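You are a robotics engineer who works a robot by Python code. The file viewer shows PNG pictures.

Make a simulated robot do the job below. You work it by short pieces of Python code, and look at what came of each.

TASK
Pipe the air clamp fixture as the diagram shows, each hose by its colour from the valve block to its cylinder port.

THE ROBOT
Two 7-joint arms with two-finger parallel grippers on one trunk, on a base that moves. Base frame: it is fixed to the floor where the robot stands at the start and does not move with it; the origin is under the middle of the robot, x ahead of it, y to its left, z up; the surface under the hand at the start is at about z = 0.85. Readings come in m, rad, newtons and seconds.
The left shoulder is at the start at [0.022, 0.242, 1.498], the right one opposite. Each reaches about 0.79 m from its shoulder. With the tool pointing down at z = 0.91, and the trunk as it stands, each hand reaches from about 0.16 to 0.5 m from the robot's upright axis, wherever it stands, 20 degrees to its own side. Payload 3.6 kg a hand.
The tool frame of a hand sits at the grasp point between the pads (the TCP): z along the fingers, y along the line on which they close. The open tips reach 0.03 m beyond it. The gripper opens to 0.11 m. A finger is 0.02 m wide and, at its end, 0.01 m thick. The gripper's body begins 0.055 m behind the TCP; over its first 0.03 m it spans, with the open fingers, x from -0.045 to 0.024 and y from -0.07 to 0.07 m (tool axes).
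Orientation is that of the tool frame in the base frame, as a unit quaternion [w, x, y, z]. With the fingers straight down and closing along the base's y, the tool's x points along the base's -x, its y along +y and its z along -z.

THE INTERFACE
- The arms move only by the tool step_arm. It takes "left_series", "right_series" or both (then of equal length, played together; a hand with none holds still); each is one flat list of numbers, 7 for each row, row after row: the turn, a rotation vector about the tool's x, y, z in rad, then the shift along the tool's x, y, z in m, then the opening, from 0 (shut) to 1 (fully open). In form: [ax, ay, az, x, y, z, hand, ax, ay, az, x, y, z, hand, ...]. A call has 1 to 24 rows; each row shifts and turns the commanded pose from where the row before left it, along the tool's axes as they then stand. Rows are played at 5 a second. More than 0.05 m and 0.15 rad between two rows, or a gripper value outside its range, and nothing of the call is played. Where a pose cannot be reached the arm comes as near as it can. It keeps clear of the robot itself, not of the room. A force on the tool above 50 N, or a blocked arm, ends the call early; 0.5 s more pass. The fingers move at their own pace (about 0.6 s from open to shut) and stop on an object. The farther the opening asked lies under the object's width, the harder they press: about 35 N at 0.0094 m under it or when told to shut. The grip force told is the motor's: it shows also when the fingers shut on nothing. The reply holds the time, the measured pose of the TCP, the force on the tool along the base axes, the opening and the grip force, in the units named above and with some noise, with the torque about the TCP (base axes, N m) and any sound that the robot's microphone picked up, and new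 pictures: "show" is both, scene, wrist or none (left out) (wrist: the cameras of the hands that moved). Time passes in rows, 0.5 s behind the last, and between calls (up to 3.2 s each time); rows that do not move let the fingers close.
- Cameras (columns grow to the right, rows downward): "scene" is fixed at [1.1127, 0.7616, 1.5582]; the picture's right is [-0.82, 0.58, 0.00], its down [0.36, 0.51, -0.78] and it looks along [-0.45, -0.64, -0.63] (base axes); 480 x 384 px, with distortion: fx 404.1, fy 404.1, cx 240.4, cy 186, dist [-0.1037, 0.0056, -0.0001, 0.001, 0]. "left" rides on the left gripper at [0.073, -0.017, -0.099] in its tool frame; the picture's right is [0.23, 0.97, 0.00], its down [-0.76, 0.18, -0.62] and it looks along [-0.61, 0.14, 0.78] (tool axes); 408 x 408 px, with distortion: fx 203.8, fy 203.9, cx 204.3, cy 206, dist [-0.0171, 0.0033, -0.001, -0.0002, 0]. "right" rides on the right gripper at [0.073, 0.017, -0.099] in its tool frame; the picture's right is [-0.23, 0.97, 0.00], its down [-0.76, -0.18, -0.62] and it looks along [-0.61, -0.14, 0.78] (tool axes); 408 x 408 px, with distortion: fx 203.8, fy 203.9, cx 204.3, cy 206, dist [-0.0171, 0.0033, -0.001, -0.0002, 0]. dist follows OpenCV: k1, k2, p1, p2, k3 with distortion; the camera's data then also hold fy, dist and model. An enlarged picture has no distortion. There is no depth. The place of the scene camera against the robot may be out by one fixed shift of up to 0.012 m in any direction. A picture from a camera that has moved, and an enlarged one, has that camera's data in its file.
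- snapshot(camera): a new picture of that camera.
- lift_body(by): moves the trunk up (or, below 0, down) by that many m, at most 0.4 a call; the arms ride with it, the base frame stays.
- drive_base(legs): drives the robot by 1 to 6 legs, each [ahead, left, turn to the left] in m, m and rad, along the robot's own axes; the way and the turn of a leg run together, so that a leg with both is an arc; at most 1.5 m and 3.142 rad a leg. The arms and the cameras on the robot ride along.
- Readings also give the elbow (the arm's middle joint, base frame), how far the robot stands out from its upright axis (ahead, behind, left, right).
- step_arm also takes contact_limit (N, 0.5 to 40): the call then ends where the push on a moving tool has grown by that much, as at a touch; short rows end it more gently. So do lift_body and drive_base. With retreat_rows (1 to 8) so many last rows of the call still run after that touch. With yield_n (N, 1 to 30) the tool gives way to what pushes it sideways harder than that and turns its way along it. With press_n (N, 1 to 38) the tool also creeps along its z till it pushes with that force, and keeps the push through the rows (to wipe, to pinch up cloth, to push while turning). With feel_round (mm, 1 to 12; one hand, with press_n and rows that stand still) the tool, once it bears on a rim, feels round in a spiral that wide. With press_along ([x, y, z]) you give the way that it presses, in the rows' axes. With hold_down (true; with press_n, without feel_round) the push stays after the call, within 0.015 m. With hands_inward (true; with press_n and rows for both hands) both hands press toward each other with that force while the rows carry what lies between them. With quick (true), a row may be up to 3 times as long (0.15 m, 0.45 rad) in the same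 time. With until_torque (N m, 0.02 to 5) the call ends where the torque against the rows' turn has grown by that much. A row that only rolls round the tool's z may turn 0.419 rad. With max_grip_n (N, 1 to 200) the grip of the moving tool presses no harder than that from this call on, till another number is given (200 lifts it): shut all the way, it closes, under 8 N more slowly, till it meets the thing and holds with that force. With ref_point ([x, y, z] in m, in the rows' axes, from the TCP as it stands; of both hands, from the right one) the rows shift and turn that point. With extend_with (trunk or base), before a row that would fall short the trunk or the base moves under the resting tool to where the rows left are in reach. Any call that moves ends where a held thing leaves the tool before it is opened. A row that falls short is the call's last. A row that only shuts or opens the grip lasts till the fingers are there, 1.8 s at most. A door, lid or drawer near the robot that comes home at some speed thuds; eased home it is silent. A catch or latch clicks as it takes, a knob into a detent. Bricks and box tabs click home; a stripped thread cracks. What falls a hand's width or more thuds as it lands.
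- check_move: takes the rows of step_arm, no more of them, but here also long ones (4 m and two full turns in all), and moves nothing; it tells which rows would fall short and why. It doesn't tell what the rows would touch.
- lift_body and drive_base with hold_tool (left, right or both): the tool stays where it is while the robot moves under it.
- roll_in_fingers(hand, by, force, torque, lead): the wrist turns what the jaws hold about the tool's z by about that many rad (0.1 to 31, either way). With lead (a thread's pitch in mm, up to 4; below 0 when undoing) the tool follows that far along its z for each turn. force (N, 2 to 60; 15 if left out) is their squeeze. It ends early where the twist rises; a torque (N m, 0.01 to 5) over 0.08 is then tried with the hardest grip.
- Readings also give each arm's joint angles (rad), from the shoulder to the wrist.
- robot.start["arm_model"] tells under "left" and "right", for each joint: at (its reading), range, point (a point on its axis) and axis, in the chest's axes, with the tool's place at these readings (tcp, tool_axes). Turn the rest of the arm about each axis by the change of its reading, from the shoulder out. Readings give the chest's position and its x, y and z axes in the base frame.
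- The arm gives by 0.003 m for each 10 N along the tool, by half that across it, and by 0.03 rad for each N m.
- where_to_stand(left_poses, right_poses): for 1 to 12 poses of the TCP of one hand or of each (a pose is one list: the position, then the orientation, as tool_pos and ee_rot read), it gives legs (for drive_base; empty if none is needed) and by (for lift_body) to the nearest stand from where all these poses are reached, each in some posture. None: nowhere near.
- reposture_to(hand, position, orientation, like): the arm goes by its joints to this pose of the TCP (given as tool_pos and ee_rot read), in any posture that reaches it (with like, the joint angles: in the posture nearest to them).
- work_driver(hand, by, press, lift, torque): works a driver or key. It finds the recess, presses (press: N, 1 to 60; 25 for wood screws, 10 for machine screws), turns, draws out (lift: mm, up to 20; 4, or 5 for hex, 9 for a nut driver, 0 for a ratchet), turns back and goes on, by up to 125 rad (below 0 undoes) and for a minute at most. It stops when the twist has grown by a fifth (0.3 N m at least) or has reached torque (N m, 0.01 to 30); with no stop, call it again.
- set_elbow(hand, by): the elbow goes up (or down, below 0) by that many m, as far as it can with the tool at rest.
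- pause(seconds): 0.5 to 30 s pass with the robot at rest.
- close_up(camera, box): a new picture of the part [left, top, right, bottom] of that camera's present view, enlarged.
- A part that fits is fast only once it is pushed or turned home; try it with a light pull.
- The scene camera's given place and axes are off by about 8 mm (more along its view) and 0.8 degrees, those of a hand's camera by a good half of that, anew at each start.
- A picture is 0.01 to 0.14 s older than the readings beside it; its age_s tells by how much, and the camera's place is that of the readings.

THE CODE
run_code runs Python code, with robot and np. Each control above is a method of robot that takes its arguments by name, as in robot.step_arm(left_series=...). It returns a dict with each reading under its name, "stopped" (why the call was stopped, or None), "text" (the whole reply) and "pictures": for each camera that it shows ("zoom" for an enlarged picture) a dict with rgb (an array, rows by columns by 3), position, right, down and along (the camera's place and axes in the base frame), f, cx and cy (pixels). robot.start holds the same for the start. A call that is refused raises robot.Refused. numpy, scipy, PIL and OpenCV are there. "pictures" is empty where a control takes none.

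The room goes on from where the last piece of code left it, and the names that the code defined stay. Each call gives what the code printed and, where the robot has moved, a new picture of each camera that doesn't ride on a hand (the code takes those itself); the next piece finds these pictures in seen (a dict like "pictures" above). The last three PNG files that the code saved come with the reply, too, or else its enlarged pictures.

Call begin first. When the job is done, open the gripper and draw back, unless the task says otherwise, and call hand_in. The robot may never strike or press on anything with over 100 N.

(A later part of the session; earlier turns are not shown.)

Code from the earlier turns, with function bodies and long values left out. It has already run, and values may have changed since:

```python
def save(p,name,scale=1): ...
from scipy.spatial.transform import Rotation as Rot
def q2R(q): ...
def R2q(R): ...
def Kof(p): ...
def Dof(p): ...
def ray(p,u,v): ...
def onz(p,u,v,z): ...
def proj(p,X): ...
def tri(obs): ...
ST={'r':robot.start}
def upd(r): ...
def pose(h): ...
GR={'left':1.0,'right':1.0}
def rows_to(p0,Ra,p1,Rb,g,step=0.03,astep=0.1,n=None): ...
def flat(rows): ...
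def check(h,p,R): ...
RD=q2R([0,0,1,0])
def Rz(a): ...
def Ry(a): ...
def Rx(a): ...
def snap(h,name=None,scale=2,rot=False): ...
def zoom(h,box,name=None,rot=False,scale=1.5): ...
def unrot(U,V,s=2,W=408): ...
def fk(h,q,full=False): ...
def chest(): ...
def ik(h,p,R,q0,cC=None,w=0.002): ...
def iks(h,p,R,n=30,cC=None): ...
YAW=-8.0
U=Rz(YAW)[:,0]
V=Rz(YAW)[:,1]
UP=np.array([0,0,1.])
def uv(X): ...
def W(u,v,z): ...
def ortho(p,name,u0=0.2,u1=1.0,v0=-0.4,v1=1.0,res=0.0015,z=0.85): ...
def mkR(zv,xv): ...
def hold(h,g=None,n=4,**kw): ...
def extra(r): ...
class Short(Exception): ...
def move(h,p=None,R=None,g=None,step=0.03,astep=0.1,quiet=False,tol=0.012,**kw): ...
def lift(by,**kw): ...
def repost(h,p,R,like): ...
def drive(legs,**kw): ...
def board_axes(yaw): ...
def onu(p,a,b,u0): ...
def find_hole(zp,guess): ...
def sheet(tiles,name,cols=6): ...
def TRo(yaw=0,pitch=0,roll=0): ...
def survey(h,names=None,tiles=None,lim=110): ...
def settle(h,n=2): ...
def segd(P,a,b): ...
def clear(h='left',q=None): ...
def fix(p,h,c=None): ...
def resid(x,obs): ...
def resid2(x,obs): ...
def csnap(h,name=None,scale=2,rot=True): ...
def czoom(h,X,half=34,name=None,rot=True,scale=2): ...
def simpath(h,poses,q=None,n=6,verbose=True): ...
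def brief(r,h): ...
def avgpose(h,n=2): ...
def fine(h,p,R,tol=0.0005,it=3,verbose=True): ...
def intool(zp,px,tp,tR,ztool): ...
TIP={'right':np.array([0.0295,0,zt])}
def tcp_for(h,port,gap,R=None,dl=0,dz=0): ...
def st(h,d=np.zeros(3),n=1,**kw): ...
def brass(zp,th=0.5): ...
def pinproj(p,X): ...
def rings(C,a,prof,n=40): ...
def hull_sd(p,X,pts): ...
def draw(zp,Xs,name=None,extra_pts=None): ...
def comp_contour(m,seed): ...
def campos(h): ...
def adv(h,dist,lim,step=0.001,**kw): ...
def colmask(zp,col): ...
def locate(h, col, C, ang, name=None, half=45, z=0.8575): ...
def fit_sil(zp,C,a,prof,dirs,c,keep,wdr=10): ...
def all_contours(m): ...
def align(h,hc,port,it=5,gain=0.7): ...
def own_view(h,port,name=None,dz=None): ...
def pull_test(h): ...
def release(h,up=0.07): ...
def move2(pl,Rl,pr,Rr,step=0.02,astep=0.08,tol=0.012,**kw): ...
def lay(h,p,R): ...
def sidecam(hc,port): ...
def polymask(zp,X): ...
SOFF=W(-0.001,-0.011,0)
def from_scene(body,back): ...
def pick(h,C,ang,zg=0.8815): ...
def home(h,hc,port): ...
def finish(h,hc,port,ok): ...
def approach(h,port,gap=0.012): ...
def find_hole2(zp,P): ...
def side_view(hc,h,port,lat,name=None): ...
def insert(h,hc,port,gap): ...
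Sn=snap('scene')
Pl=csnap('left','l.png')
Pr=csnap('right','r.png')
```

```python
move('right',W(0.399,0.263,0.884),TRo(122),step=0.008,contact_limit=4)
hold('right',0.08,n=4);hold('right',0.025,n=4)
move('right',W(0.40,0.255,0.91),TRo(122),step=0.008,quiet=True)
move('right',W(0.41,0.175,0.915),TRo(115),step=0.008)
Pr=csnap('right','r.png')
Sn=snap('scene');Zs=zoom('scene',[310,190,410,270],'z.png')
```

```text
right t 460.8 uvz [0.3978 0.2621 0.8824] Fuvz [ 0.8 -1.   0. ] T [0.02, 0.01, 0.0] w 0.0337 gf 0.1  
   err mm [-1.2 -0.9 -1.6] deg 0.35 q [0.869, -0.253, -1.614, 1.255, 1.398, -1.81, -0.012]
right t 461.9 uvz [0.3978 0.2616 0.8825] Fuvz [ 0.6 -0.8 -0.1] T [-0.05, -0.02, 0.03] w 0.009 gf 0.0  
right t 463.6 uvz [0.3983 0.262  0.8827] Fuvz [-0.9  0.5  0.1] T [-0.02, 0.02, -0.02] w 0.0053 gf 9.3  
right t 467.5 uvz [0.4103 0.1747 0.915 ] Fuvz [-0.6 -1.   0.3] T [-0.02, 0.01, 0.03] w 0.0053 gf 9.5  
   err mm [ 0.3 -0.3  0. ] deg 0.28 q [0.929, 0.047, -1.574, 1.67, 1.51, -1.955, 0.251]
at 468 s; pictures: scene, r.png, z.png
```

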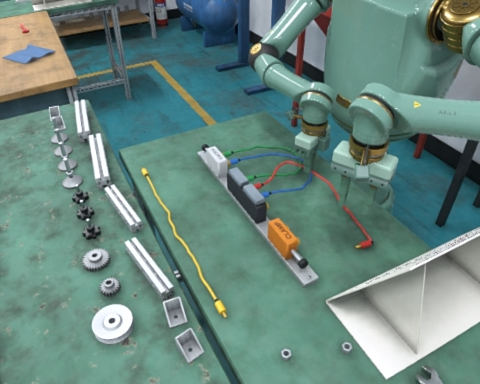

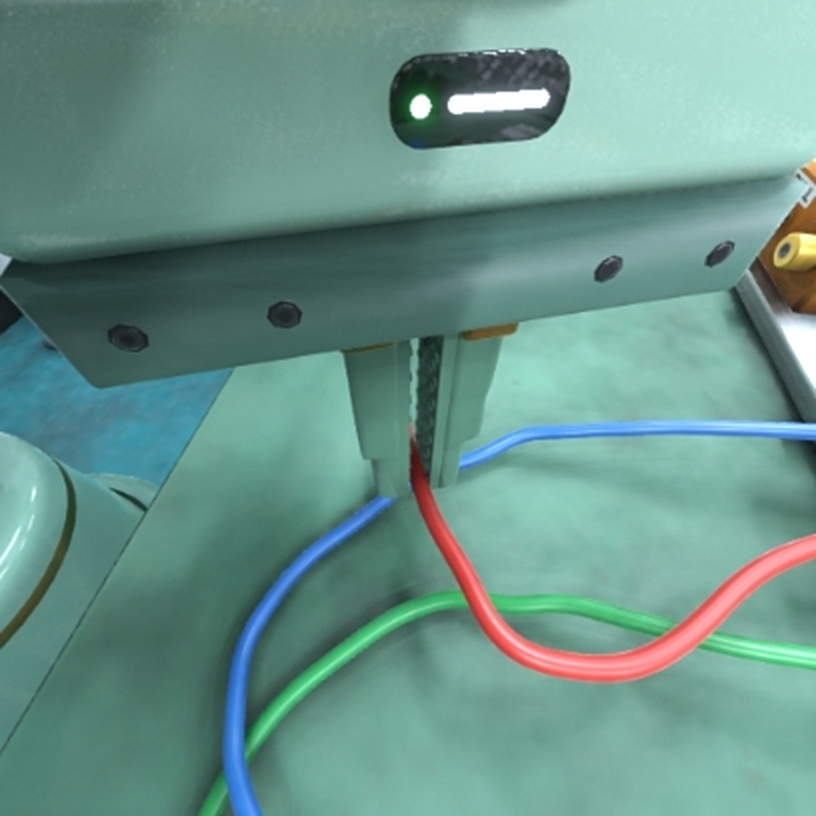

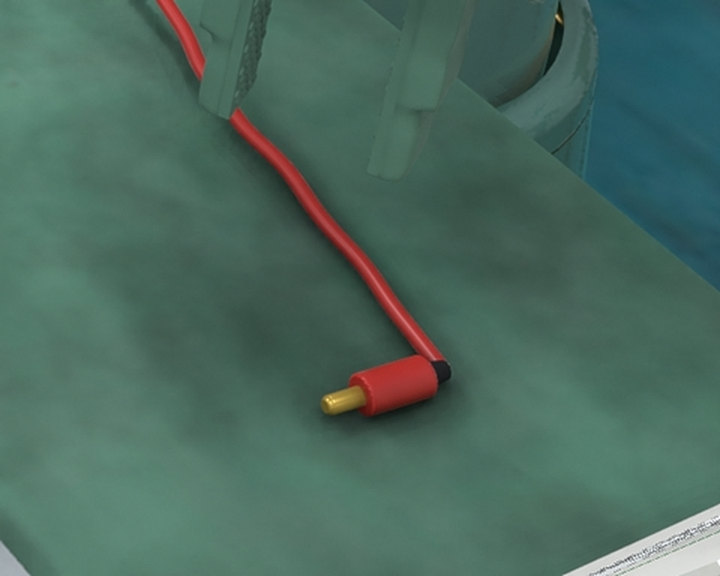

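```python
C=onz(Sn,365,243,0.8575)+SOFF;print(uv(C))
move('left',np.r_[C[:2],0.99],TRo(-175),quiet=True)
move('left',np.r_[C[:2],0.93],TRo(-175),quiet=True);settle('left');print(clear())
Pl=csnap('left','l.png')
czoom('left',C-0.012*U,50,'z.png');
```

```text
[0.4313 0.4496 0.8575]
[0.126 0.126 0.123]
at 471 s; pictures: scene, l.png, z.png
```

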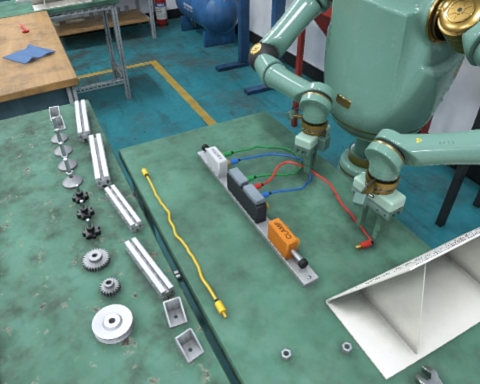

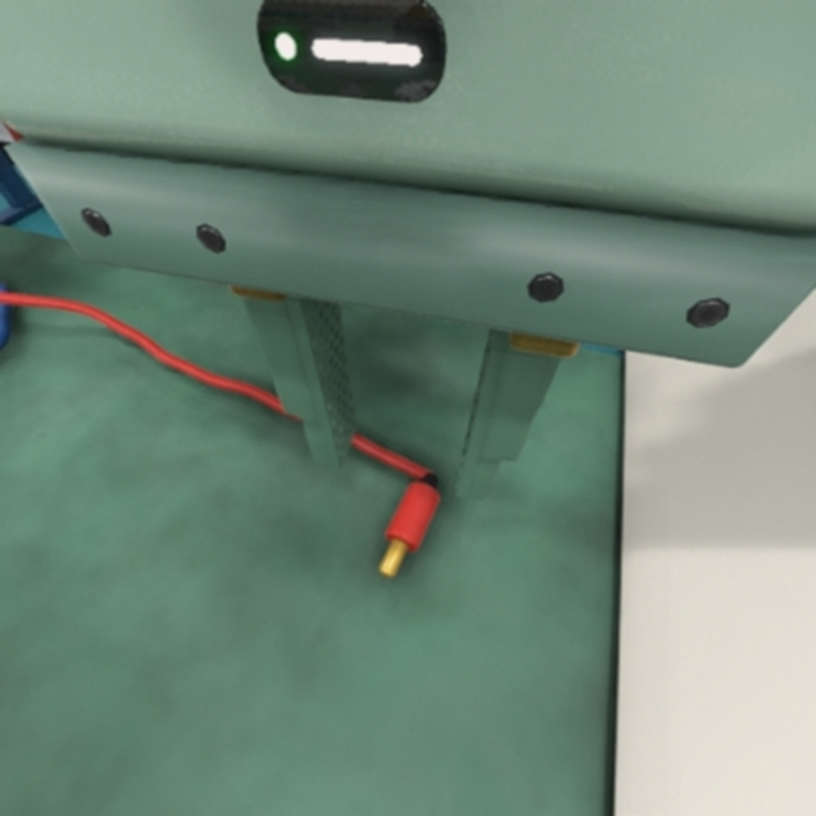

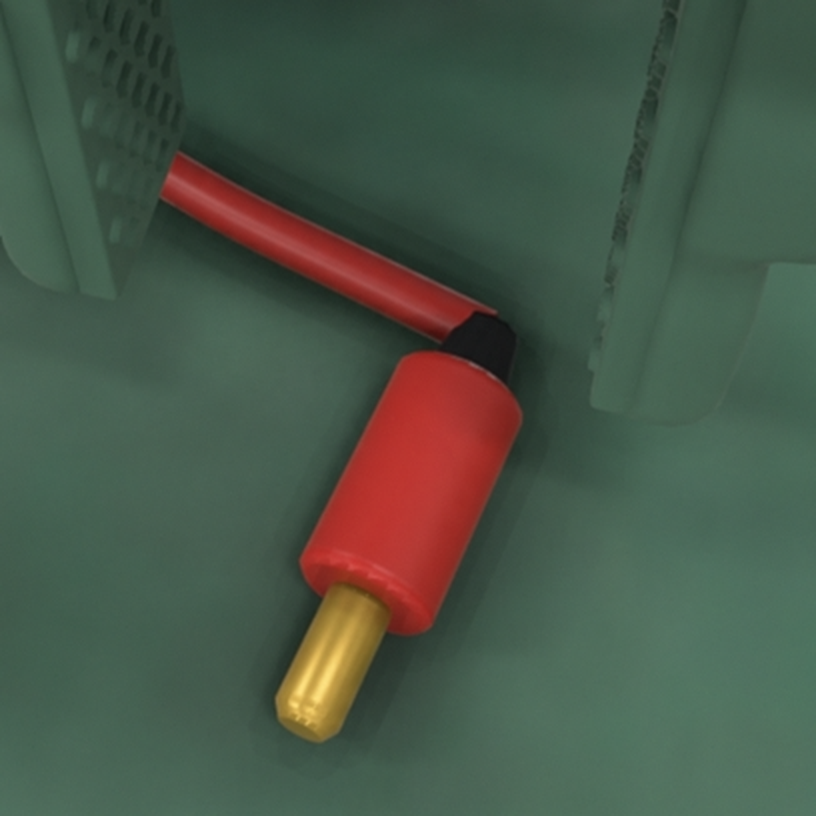

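```python
C,ang=locate('left','red',C,-8,'z.png',half=55)
gp,R=pick('left',C+0.0015*Rz(YAW+ang)[:,0],ang)
move('left',W(0.47,0.42,0.93),R,step=0.01,quiet=True)
p,Rr_=pose('right');move('right',p+W(-0.01,0.03,-0.01),Rr_,step=0.01,quiet=True)
hold('right',0.3,n=4);p,Rr_=pose('right');move('right',p+0.07*UP,Rr_,step=0.015,quiet=True)
move('right',W(0.50,0.10,1.02),TRo(80,20),quiet=True)
approach('left','CPUSH',0.010)
print(check('right',W(0.53,0.189,0.962),TRo(70,40)))
sidecam('right','CPUSH')
d,d2=align('left','right','CPUSH')
```

```text
plug centre [0.4285 0.4537 0.8575] ang -6.1 res 1.49
left t 473.0 uvz [0.4259 0.4543 0.8829] Fuvz [-0.7 -0.3  0. ] T [-0.02, -0.01, -0.01] w 0.0328 gf 0.1  
   err mm [-1.6  0.5  1.4] deg 0.34 q [0.681, 1.206, -1.328, 1.991, 1.351, -1.332, -2.0]
left t 474.4 uvz [0.4272 0.4549 0.8829] Fuvz [-0.1 -0.  -0.1] T [-0.01, 0.03, 0.05] w 0.0135 gf 34.8  
right t 478.7 uvz [0.3998 0.205  0.9044] Fuvz [-1.   0.4  0. ] T [0.02, 0.0, 0.01] w 0.0325 gf 0.0  
left t 485.9 uvz [0.5516 0.3473 0.9186] Fuvz [-0.4  0.8 -0.2] T [0.03, -0.01, 0.01] w 0.0135 gf 35.0  
   err mm [ 0.1 -1.   1.1] deg 0.51 q [0.944, 0.773, -1.304, 1.691, 1.573, -1.679, -1.714]
every row is in reach
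[0.152 0.152 0.209]
own view: gap 6.5 lat -1.44 dz(kin) 2.55 dr 0.12 0.28 res 0.26 0.32 port shift [-3.  1.  0.]
side view: gap 5.2 dz 1.19 (area 1.5) hole res 1.19 n 36 port shift [-0.7 -0.   0.1]
own view: gap 6.9 lat -1.63 dz(kin) 2.55 dr 0.16 0.27 res 0.26 0.33 port shift [-3.  1.  0.]
own view: gap 6.9 lat -0.76 dz(kin) 0.85 dr 0.11 0.14 res 0.25 0.33 port shift [-3.5  1.7  0. ]
side view: gap 5.4 dz 0.18 (area 0.2) hole res 1.16 n 46 port shift [-0.7 -0.   0.1]
own view: gap 6.9 lat -0.88 dz(kin) 0.85 dr 0.12 0.15 res 0.25 0.32 port shift [-3.5  1.8  0. ]
side view: gap 5.3 dz 0.24 (area 0.2) hole res 1.16 n 45 port shift [-0.7 -0.   0.1]
own view: gap 7.0 lat -0.12 dz(kin) -0.25 dr 0.11 0.14 res 0.26 0.32 port shift [-2.9  3.5  0. ]
side view: gap 5.5 dz 0.11 (area -0.0) hole res 1.04 n 47 port shift [-0.8 -0.   0.3]
at 491 s; pictures: scene, z.png, a.png, b.png
```

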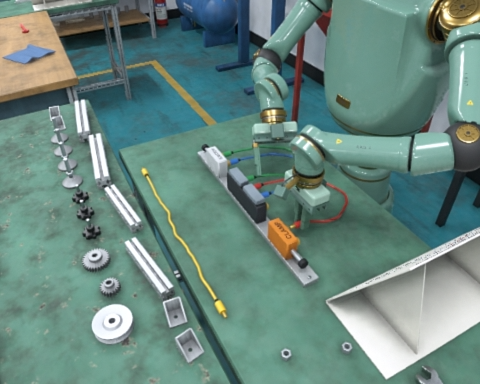

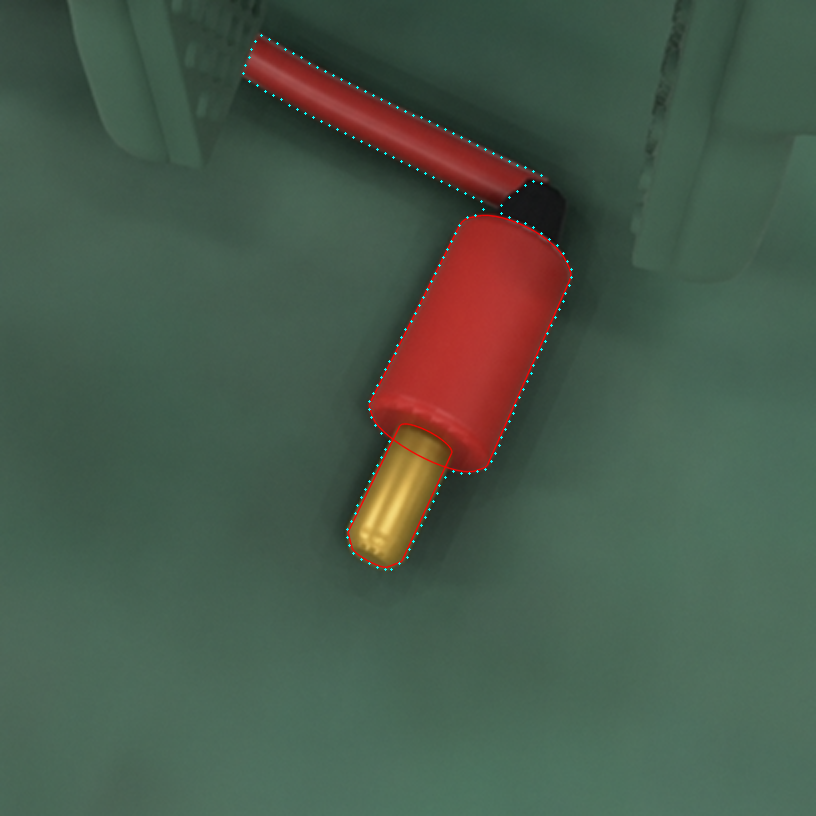

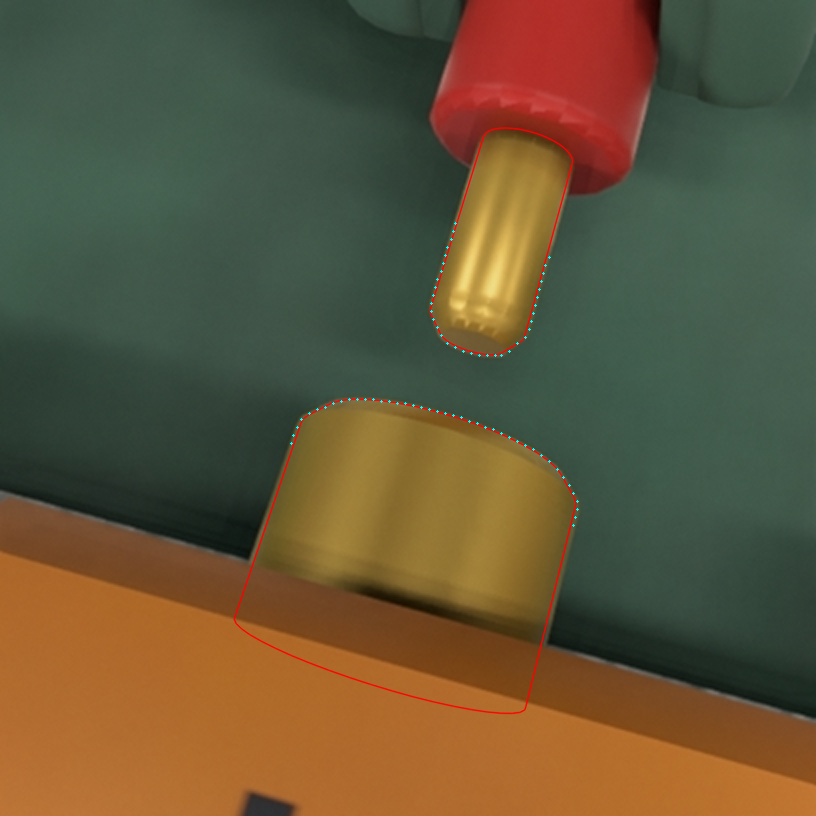

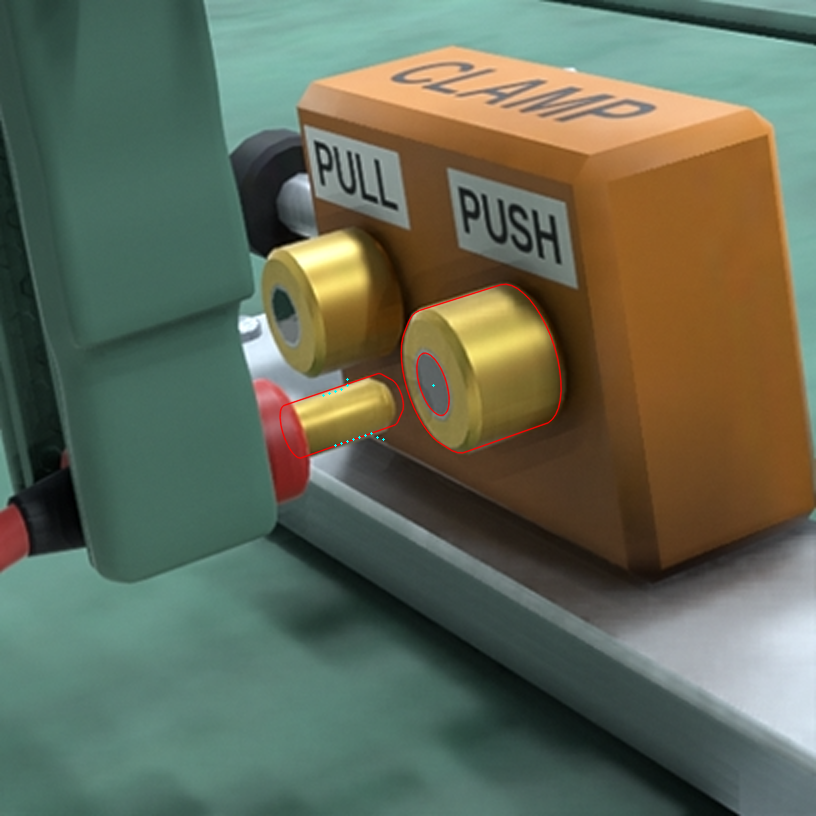

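```python
finish('left','right','CPUSH',insert('left','right','CPUSH',0.0068))
```

```text
left t 493.9 uvz [0.562  0.3498 0.9171] Fuvz [-3.6 -1.1  0.6] T [-0.01, 0.09, -0.05] w 0.0135 gf 35.0  
  moved 10.4 of gap 6.8
   on 2.2 [-4.9 -1.5  1.4] []
   on 4.5 [-4.2 -0.1  0.1] []
   on 5.1 [-7.2 -1.5 -0.9] []
   on 6.2 [-8.7 -0.2  1.3] []
   on 5.5 [-12.6  -1.4   4. ] []
   on 9.6 [-12.5  -0.7   3.2] ['heard: snap']
   on 11.0 [-13.7  -1.3   3.9] []
   on 11.7 [-19.5  -1.1   3.6] []
snapped True
   held pull [ 9.6 -1.7 -4.2] after 8 steps; hand moved -1.9
   relaxed [-2.1 -1.5 -1.5]
left t 507.7 uvz [0.5726 0.3502 0.9171] Fuvz [0.1 0.1 0.1] T [0.02, 0.03, -0.02] w 0.0214 gf 0.1
at 510 s; pictures: scene, a.png, b.png
```

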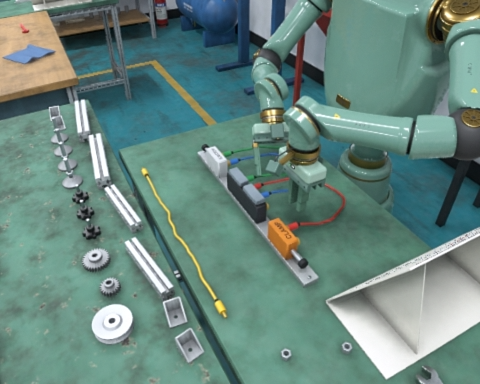

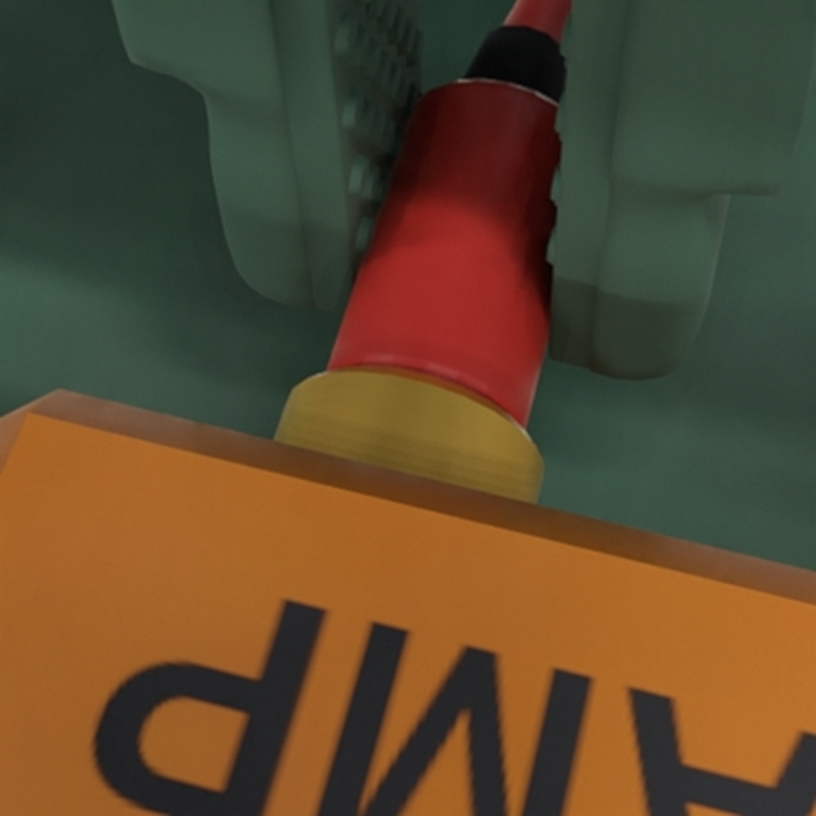

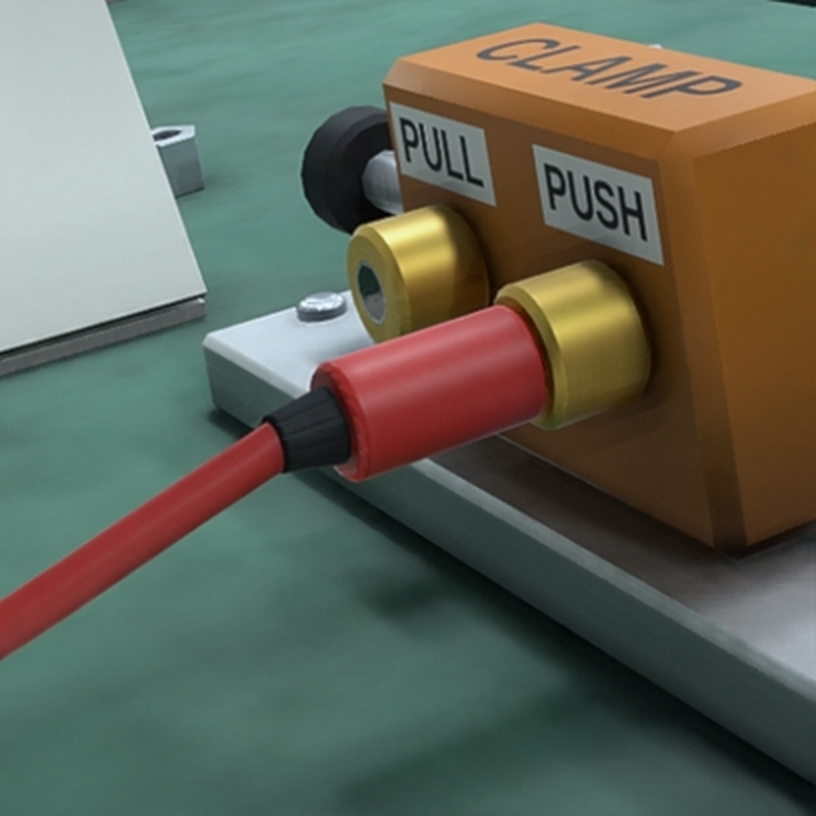

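```python
GR['left']=0.3
move2(W(0.62,0.37,1.12),TRo(-110),W(0.53,0.02,1.08),TRo(80,30))
drive([[0,0.05,0]])
move('left',W(0.72,0.44,1.17),TRo(-90,0),quiet=True)
move('right',W(0.45,-0.18,1.10),TRo(100,50),quiet=True)
lift(-0.115);print(clear())
move('right',W(0.39,-0.18,1.03),TRo(100,50),quiet=True)
lift(-0.05);print(clear())
Zr=czoom('right',W(0.28,0.16,0.86),50,'z.png')
c,C_=chest();print(uv(c),2*(407.25-proj(Zr,[W(0.295,0.16,0.85),W(0.275,0.16,0.85),W(0.255,0.16,0.85)])))
```

```text
left t 513.0 uvz [0.6193 0.3688 1.1195] Fuvz [ 0.1 -0.7 -0.6] T [-0.05, -0.03, -0.03] w 0.0325 gf 0.1  
right t 513.0 uvz [0.5311 0.0193 1.0804] Fuvz [ 0.1 -0.2  0.1] T [0.02, 0.03, 0.01] w 0.088 gf 0.0  
   clear [0.227 0.227 0.288]
drive None [0.1438, 0.1455, -0.135] uv [0.1222 0.1641 0.    ] deg -7.734930234266114 []
lift None [0.1901, 0.137, 1.2015] [0.9816, -0.1352, -0.1346] L [0.7198 0.4404 1.0568] R [ 0.4505 -0.1826  0.9862] []
[0.157 0.157 0.222]
lift None [0.2056, 0.1343, 1.1524] [0.9745, -0.1342, -0.1801] L [0.7194 0.4409 1.0064] R [ 0.3887 -0.1815  0.9799] []
[0.122 0.122 0.202]
[0.1849 0.1616 1.1524] [[463.7883 428.4435]
 [395.3607 439.4352]
 [327.1587 450.3906]]
at 523 s; pictures: scene, z.png
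```

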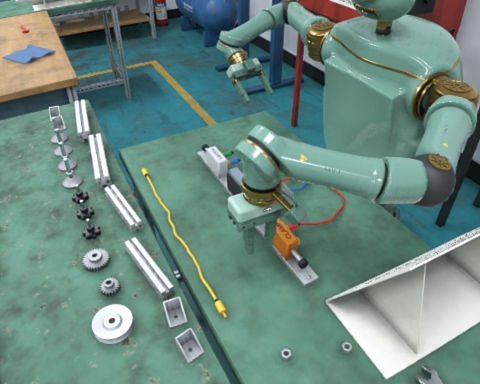

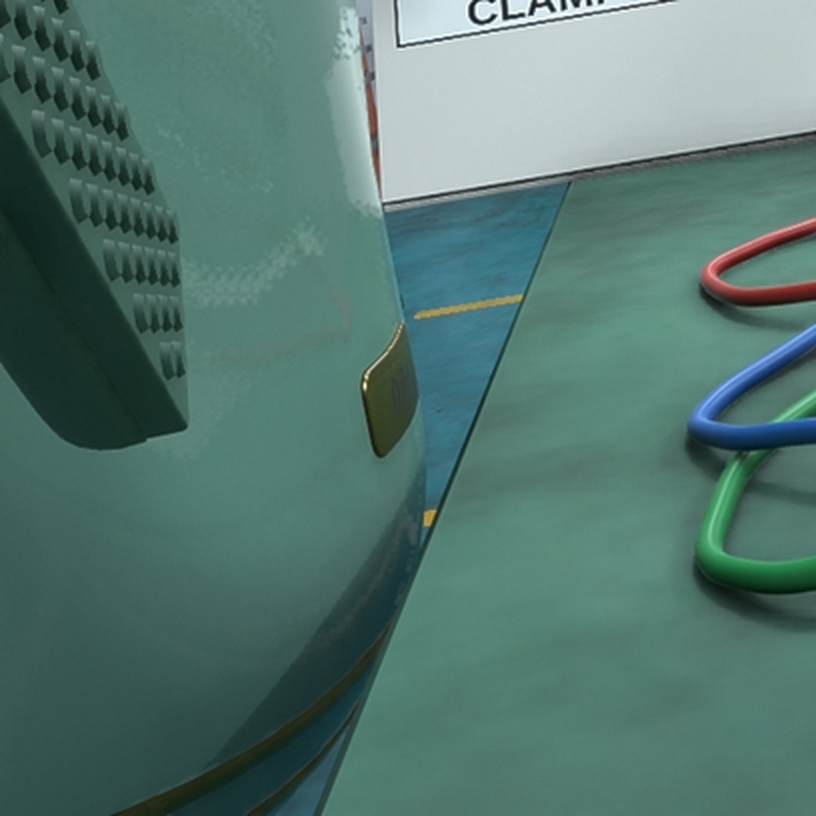

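```python
def lean(t): return Rot.from_rotvec(-np.radians(t)*V).as_matrix()
for t in [4,7,10]:
    print(t)
    simpath('left',[(W(0.813-0.025*np.sin(np.radians(t)),0.452,0.883),lean(t)@TRo(-90))]);simpath('right',[(W(0.6,-0.15,1.0),TRo(90)),(W(0.817-0.025*np.sin(np.radians(t)),-0.07,0.883),lean(t)@TRo(90))])
```

```text
4
   [ 1.58  0.23 -1.29  0.34  1.8  -1.71 -0.96] err 0.0001 margin 0.3 elbow [0.51 0.45 1.1 ] clear 0.124
   [ 1.82  1.06 -1.53  1.87  2.32 -2.04 -0.08] err 0.0 margin 0.55 elbow [ 0.38 -0.34  1.16] clear 0.693
   [ 1.61  0.13 -1.46  0.3   1.93 -1.67 -0.89] err 0.0003 margin 0.27 elbow [ 0.52 -0.09  1.11] clear 0.649
7
   [ 1.54  0.36 -1.27  0.6   1.76 -1.69 -0.84] err 0.0 margin 0.57 elbow [0.5  0.49 1.09] clear 0.122
   [ 1.82  1.06 -1.53  1.87  2.32 -2.04 -0.08] err 0.0 margin 0.55 elbow [ 0.38 -0.34  1.16] clear 0.693
   [ 1.59  0.27 -1.45  0.59  1.87 -1.63 -0.75] err 0.0 margin 0.55 elbow [ 0.51 -0.13  1.1 ] clear 0.649
10
   [ 1.51  0.43 -1.26  0.75  1.72 -1.65 -0.78] err 0.0 margin 0.72 elbow [0.49 0.51 1.09] clear 0.12
   [ 1.82  1.06 -1.53  1.87  2.32 -2.04 -0.08] err 0.0 margin 0.55 elbow [ 0.38 -0.34  1.16] clear 0.693
   [ 1.57  0.34 -1.45  0.74  1.81 -1.58 -0.69] err 0.0 margin 0.71 elbow [ 0.5  -0.16  1.1 ] clear 0.648
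at 523 s; pictures: none, as the robot has not moved
```

```python
LN=lean(6)
move('right',W(0.55,-0.15,1.0),TRo(90,10),g=0.3,quiet=True)
move2(W(0.805,0.452,0.975),LN@TRo(-90),W(0.805,-0.07,0.975),LN@TRo(90))
move2(W(0.807,0.452,0.93),LN@TRo(-90),W(0.81,-0.07,0.93),LN@TRo(90));settle('left')
print(uv(chest()[0]))
Cl,al=locate('left','yellow',W(0.813,0.452,0.8575),90,'a.png',half=55)
Cr,ar=locate('right','yellow',W(0.817,-0.07,0.8575),-90,'b.png',half=55)
```

```text
left t 528.2 uvz [0.8054 0.4522 0.9743] Fuvz [-0.7 -0.1  1. ] T [0.0, -0.02, 0.03] w 0.0325 gf 0.0  
right t 528.2 uvz [ 0.8047 -0.0717  0.9731] Fuvz [ 0.1 -0.2 -0.3] T [0.01, -0.01, -0.01] w 0.0325 gf 0.1  
   clear [0.177 0.177 0.241]
left t 529.3 uvz [0.8066 0.4542 0.9308] Fuvz [-0.5  0.6 -0.5] T [-0.03, 0.01, -0.05] w 0.0325 gf 0.1  
right t 529.3 uvz [ 0.8103 -0.0728  0.931 ] Fuvz [-1.   0.4 -0.4] T [0.03, 0.01, -0.01] w 0.0325 gf 0.1  
   clear [0.168 0.168 0.23 ]
[0.1859 0.1626 1.1508]
plug centre [0.8145 0.4507 0.8575] ang 90.7 res 1.14
plug centre [ 0.8201 -0.0663  0.8575] ang -89.5 res 0.31
at 530 s; pictures: scene, a.png, b.png
```

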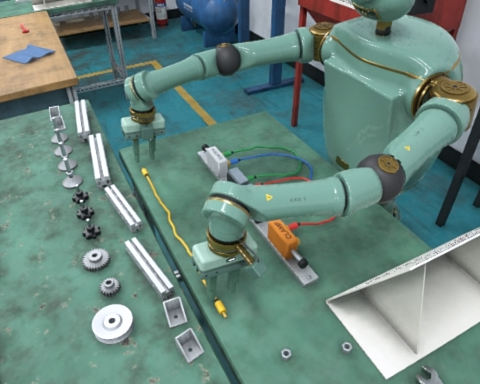

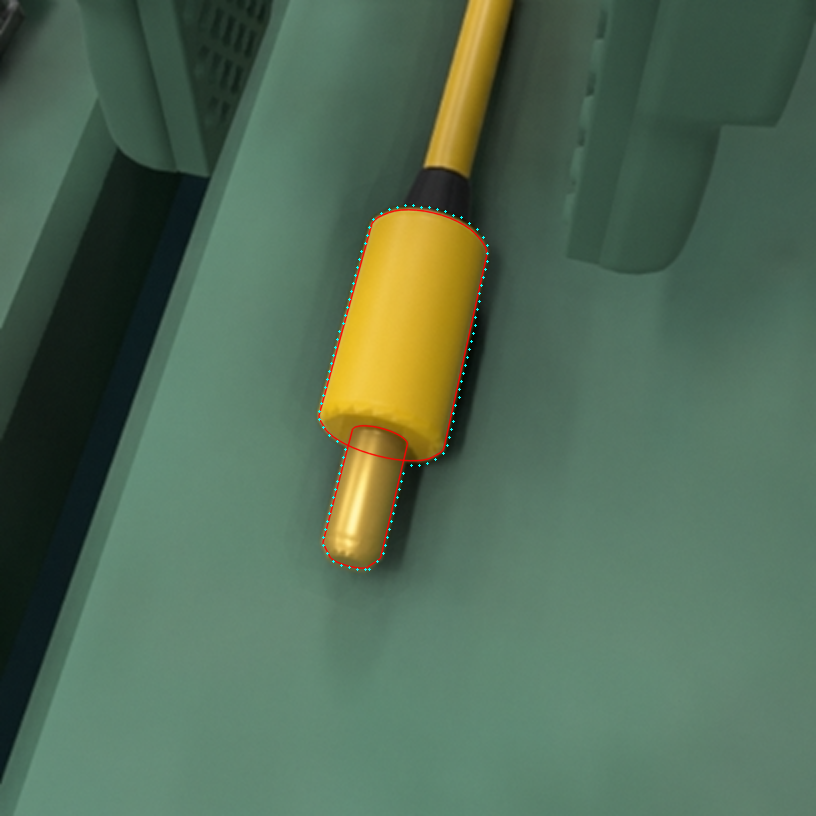

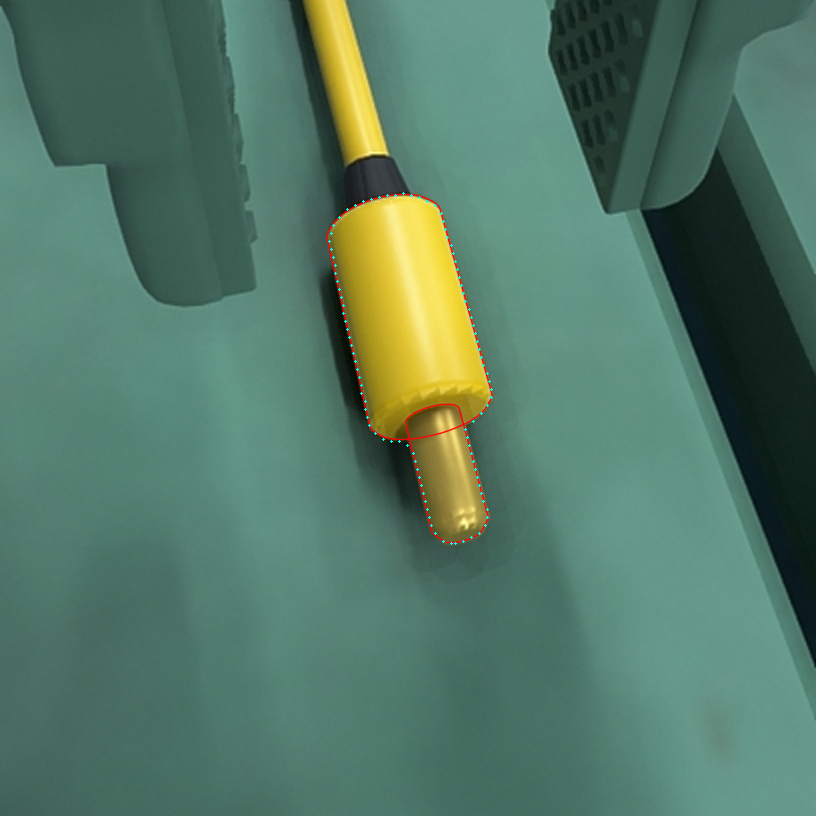

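```python
def pick_lean(h,C,ang,LN,zt=0.0252):
    a=Rz(YAW+ang)[:,0];R=LN@Rz(YAW+ang-180)@RD;G=C-0.002*a-zt*R[:,2]
    move(h,G-0.025*R[:,2],R,g=0.26,step=0.015,quiet=True)
    move(h,G,R,step=0.005,contact_limit=4)
    hold(h,0.0,n=5);TIP[h]=np.array([0.029,0,0.024])
    w=ST['r'][h+'_gripper_width']
    if not 0.011<w<0.017: raise Short('odd grip width')
pick_lean('left',Cl,al,LN);pick_lean('right',Cr,ar,LN)
move2(W(0.78,0.435,0.93),LN@TRo(-90),W(0.78,-0.05,0.93),LN@TRo(90))
tp,tR=pose('left');czoom('left',tp+tR@[0.015,0,0.024],45,'a.png')
tp,tR=pose('right');czoom('right',tp+tR@[0.015,0,0.024],45,'b.png')
move2(W(0.72,0.43,0.94),TRo(-90),W(0.72,-0.05,0.94),TRo(90))
lift(0.08)
move2(W(0.69,0.42,1.01),TRo(-90),W(0.69,-0.06,1.01),TRo(90))
lift(0.09)
```

```text
left t 531.9 uvz [0.8124 0.4492 0.8844] Fuvz [-0.5  0.3  1. ] T [-0.01, 0.03, 0.01] w 0.0286 gf 0.1  
   err mm [0.5 0.6 1.8] deg 0.12 q [1.539, 0.321, -1.225, 0.546, 1.737, -1.724, -0.838]
left t 533.3 uvz [0.812  0.4496 0.8846] Fuvz [ 1.2 -0.  -0.7] T [-0.04, -0.02, -0.02] w 0.0135 gf 34.9  
right t 535.6 uvz [ 0.8177 -0.0636  0.8835] Fuvz [-0.2  0.4 -0.4] T [0.0, 0.01, 0.0] w 0.0288 gf 0.1  
   err mm [0.2 0.7 0.9] deg 0.38 q [1.581, 0.199, -1.384, 0.475, 1.834, -1.667, -0.806]
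right t 536.9 uvz [ 0.8177 -0.0638  0.8839] Fuvz [-1.1 -0.3  0.9] T [0.02, 0.0, 0.0] w 0.0133 gf 34.7  
left t 538.3 uvz [0.7832 0.4357 0.929 ] Fuvz [-0.3 -0.1 -0.2] T [0.0, 0.03, -0.01] w 0.0135 gf 34.9  
right t 538.3 uvz [ 0.7802 -0.0488  0.928 ] Fuvz [-0.4 -0.2  0.3] T [-0.01, -0.02, 0.02] w 0.0133 gf 34.8  
   clear [0.142 0.142 0.219]
left t 539.7 uvz [0.7168 0.4307 0.9409] Fuvz [ 0.8 -0.2 -1.2] T [0.01, 0.01, 0.0] w 0.0135 gf 34.9  
right t 539.7 uvz [ 0.7204 -0.0514  0.939 ] Fuvz [ 0.4  0.3 -0.7] T [-0.03, 0.0, 0.0] w 0.0133 gf 34.9  
   clear [0.103 0.103 0.179]
lift None [0.184, 0.1381, 1.2307] [0.9843, -0.1355, -0.1127] L [0.718  0.4302 1.0189] R [ 0.7203 -0.0511  1.0212] []
left t 542.3 uvz [0.6886 0.4192 1.0096] Fuvz [0.8 0.8 0.1] T [0.02, 0.02, -0.02] w 0.0135 gf 35.2  
right t 542.3 uvz [ 0.6905 -0.059   1.0087] Fuvz [-0.8 -0.4 -0.1] T [0.01, -0.01, 0.03] w 0.0133 gf 34.7  
   clear [0.141 0.141 0.204]
lift None [0.1618, 0.141, 1.3222] [0.9892, -0.1362, -0.0542] L [0.6889 0.4185 1.1   ] R [ 0.6897 -0.0597  1.1001] []
at 544 s; pictures: scene, a.png, b.png
```

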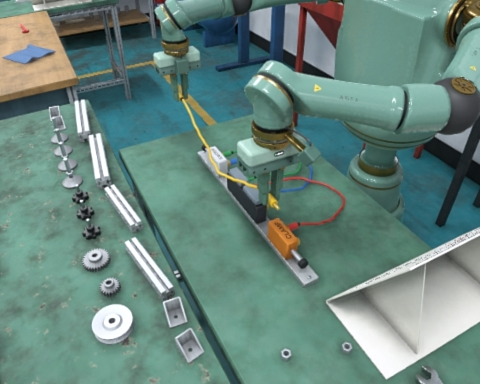

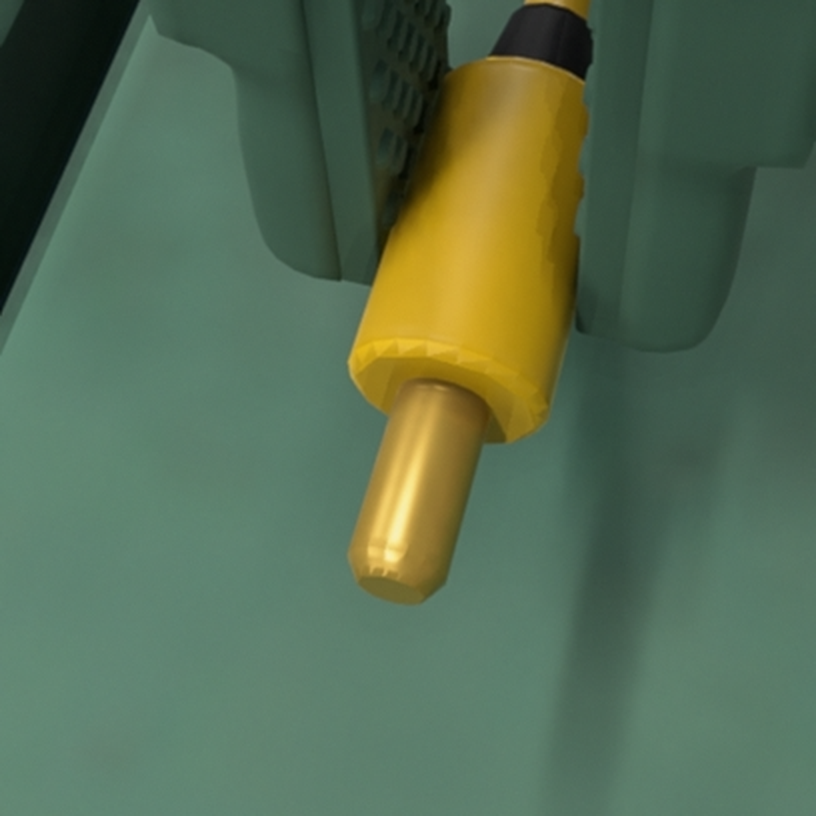

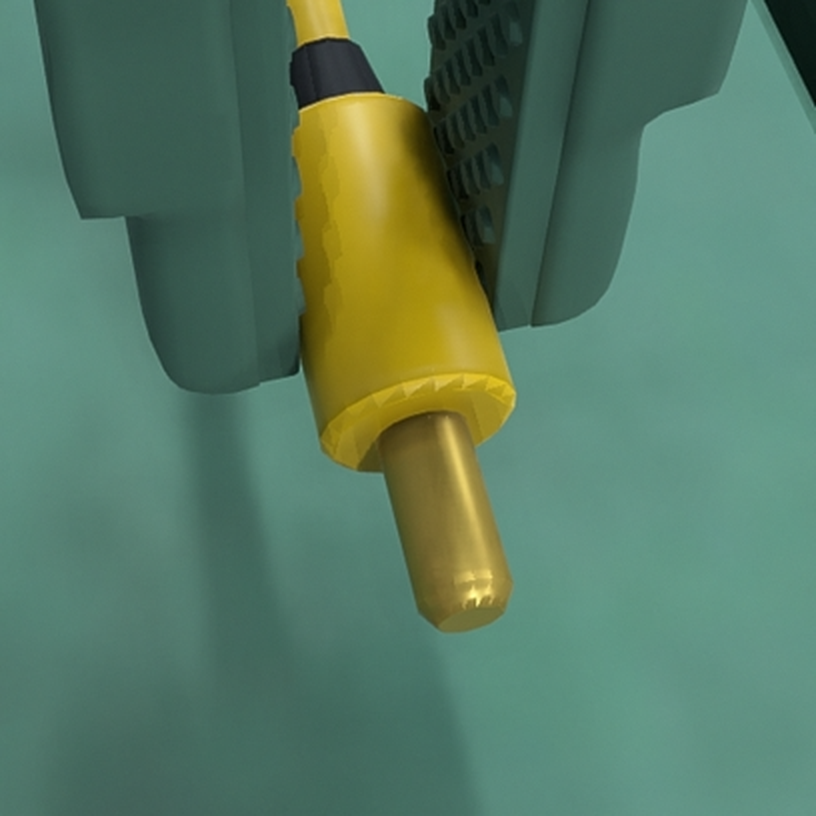

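```python
move2(W(0.52,0.40,1.09),TRo(-100),W(0.47,-0.065,1.09),TRo(82))
move2(W(0.53,0.393,0.96),TRo(-150),W(0.45,-0.06,0.93),TRo(80))
lay('right',W(0.45,-0.06,0),TRo(80))
approach('left','CPULL',0.011);print(clear())
print(check('right',W(0.53,0.233,0.962),TRo(70,40)))
sidecam('right','CPULL')
d,d2=align('left','right','CPULL')
```

```text
left t 547.2 uvz [0.5216 0.4    1.0922] Fuvz [-0.3  0.4 -0.7] T [0.0, -0.02, -0.02] w 0.0135 gf 35.7  
right t 547.2 uvz [ 0.4685 -0.0667  1.0908] Fuvz [ 0.9 -0.8 -0.8] T [-0.04, 0.01, 0.01] w 0.0133 gf 34.9  
   clear [0.161 0.161 0.245]
left t 549.8 uvz [0.5286 0.3937 0.9617] Fuvz [-0.2 -0.1  0.2] T [0.02, -0.01, -0.03] w 0.0135 gf 35.0  
right t 549.8 uvz [ 0.451  -0.0584  0.929 ] Fuvz [-0.7 -0.5 -0.1] T [0.01, 0.01, 0.02] w 0.0133 gf 34.8  
   clear [0.106 0.106 0.186]
right t 552.1 uvz [ 0.4494 -0.0587  0.8849] Fuvz [ 1.   0.1 -0.3] T [0.0, -0.02, -0.02] w 0.0133 gf 35.1  
   err mm [-0.6  1.3  3.1] deg 0.18 q [0.883, 0.88, -1.531, 1.965, 1.36, -1.522, 0.229]
right t 553.5 uvz [ 0.4493 -0.0583  0.8852] Fuvz [ 0.2  0.  -0.6] T [0.02, 0.03, 0.03] w 0.0323 gf 0.2  
left t 558.8 uvz [0.5488 0.3903 0.9186] Fuvz [ 0.3 -0.8  0.6] T [-0.01, 0.0, -0.01] w 0.0135 gf 35.4  
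   err mm [-1.1 -1.8 -0.2] deg 0.5 q [0.869, 0.735, -1.213, 1.684, 1.546, -1.747, -1.709]
[0.109 0.109 0.168]
every row is in reach
[0.109 0.109 0.167]
own view: gap 7.9 lat -2.80 dz(kin) 1.45 dr 0.14 0.1 res 0.27 0.39 port shift [-2.4  2.2  0. ]
side view: gap 10.5 dz 2.04 (area 1.7) hole res 1.22 n 78 port shift [0.5 0.  1.2]
own view: gap 7.7 lat -2.72 dz(kin) 1.45 dr 0.12 0.1 res 0.29 0.39 port shift [-2.4  2.2  0. ]
own view: gap 8.2 lat 0.05 dz(kin) -0.85 dr 0.16 0.2 res 0.29 0.39 port shift [-3.2  2.9  0. ]
side view: gap 10.2 dz 0.08 (area 0.4) hole res 0.97 n 72 port shift [0.5 0.  1.2]
at 564 s; pictures: scene, a.png, b.png
```

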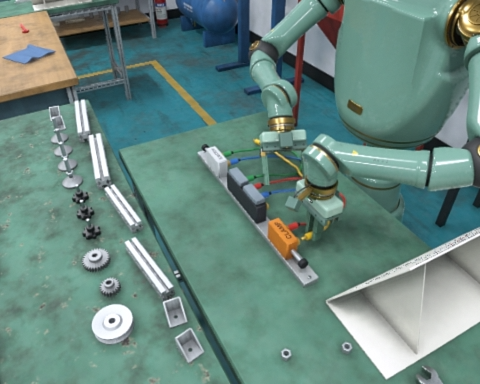

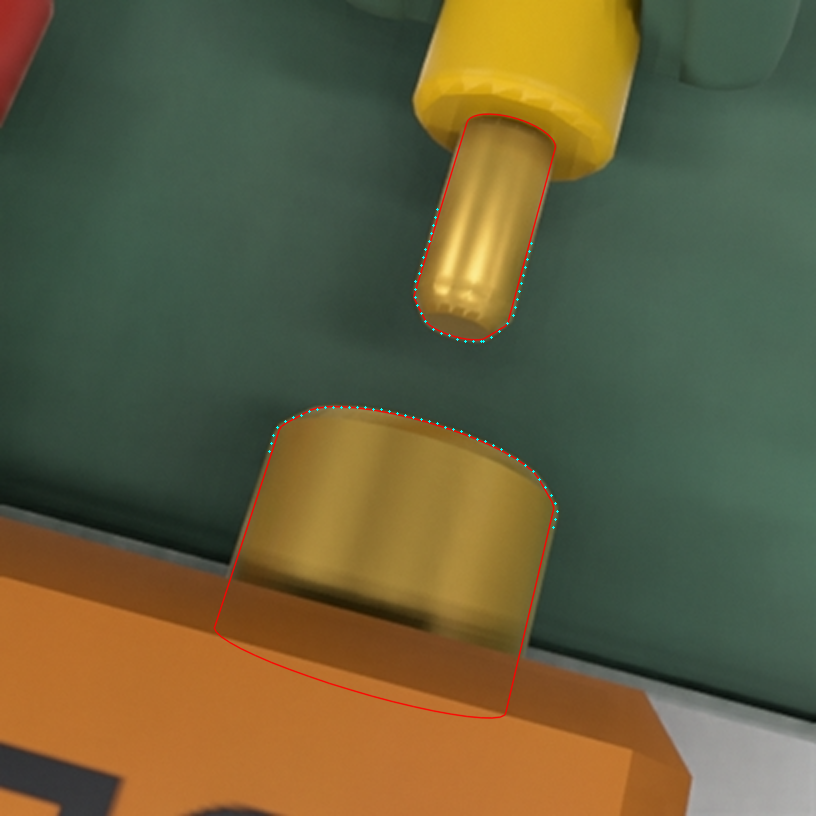

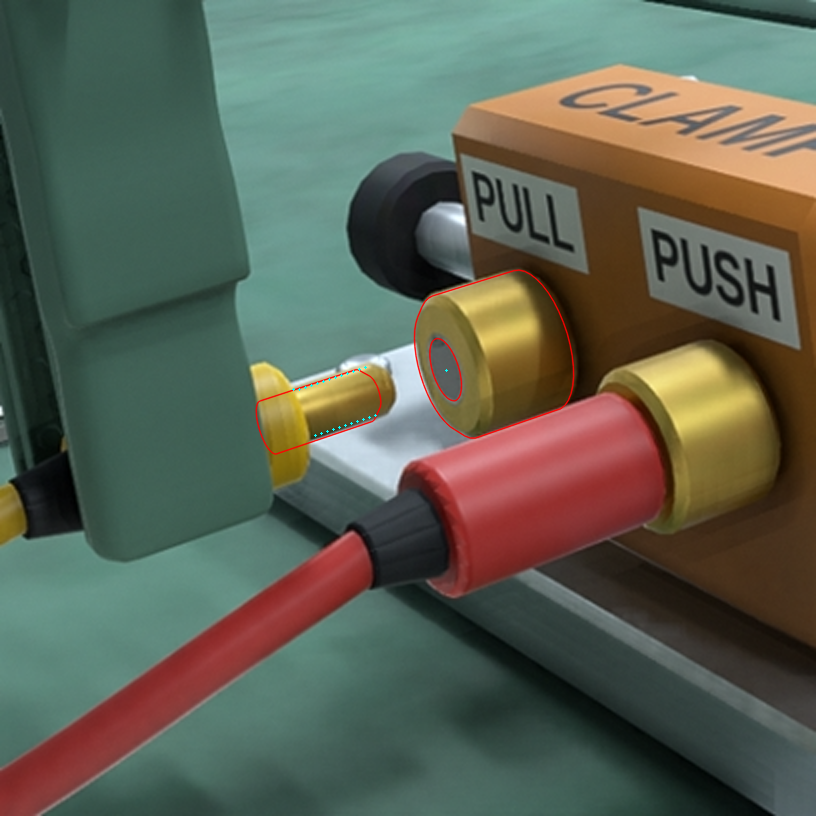

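```python
finish('left','right','CPULL',insert('left','right','CPULL',0.008))
```

```text
left t 567.0 uvz [0.5613 0.3947 0.9157] Fuvz [-4.1 -0.5  1.1] T [-0.01, 0.06, 0.01] w 0.0135 gf 35.4  
  moved 12.3 of gap 8.0
   on 0.2 [-5.6  0.9  0.3] []
   on 3.2 [-4.5  0.5 -0.3] []
   on 5.1 [-7.8  1.3  2.3] []
   on 6.1 [-11.6   0.8   2.4] []
   on 6.4 [-12.5   0.4   3. ] []
   on 10.6 [-11.5   1.2   2.6] ['heard: snap']
   on 11.4 [-15.2   1.3   2.4] []
snapped True
   held pull [ 8.9  0.2 -2.5] after 6 steps; hand moved -1.9
   relaxed [-1.7 -2.1 -0.7]
left t 579.1 uvz [0.5721 0.3945 0.9166] Fuvz [ 0.8 -0.6  1.1] T [0.01, -0.03, -0.01] w 0.0214 gf 0.1
at 581 s; pictures: scene, a.png, b.png
```

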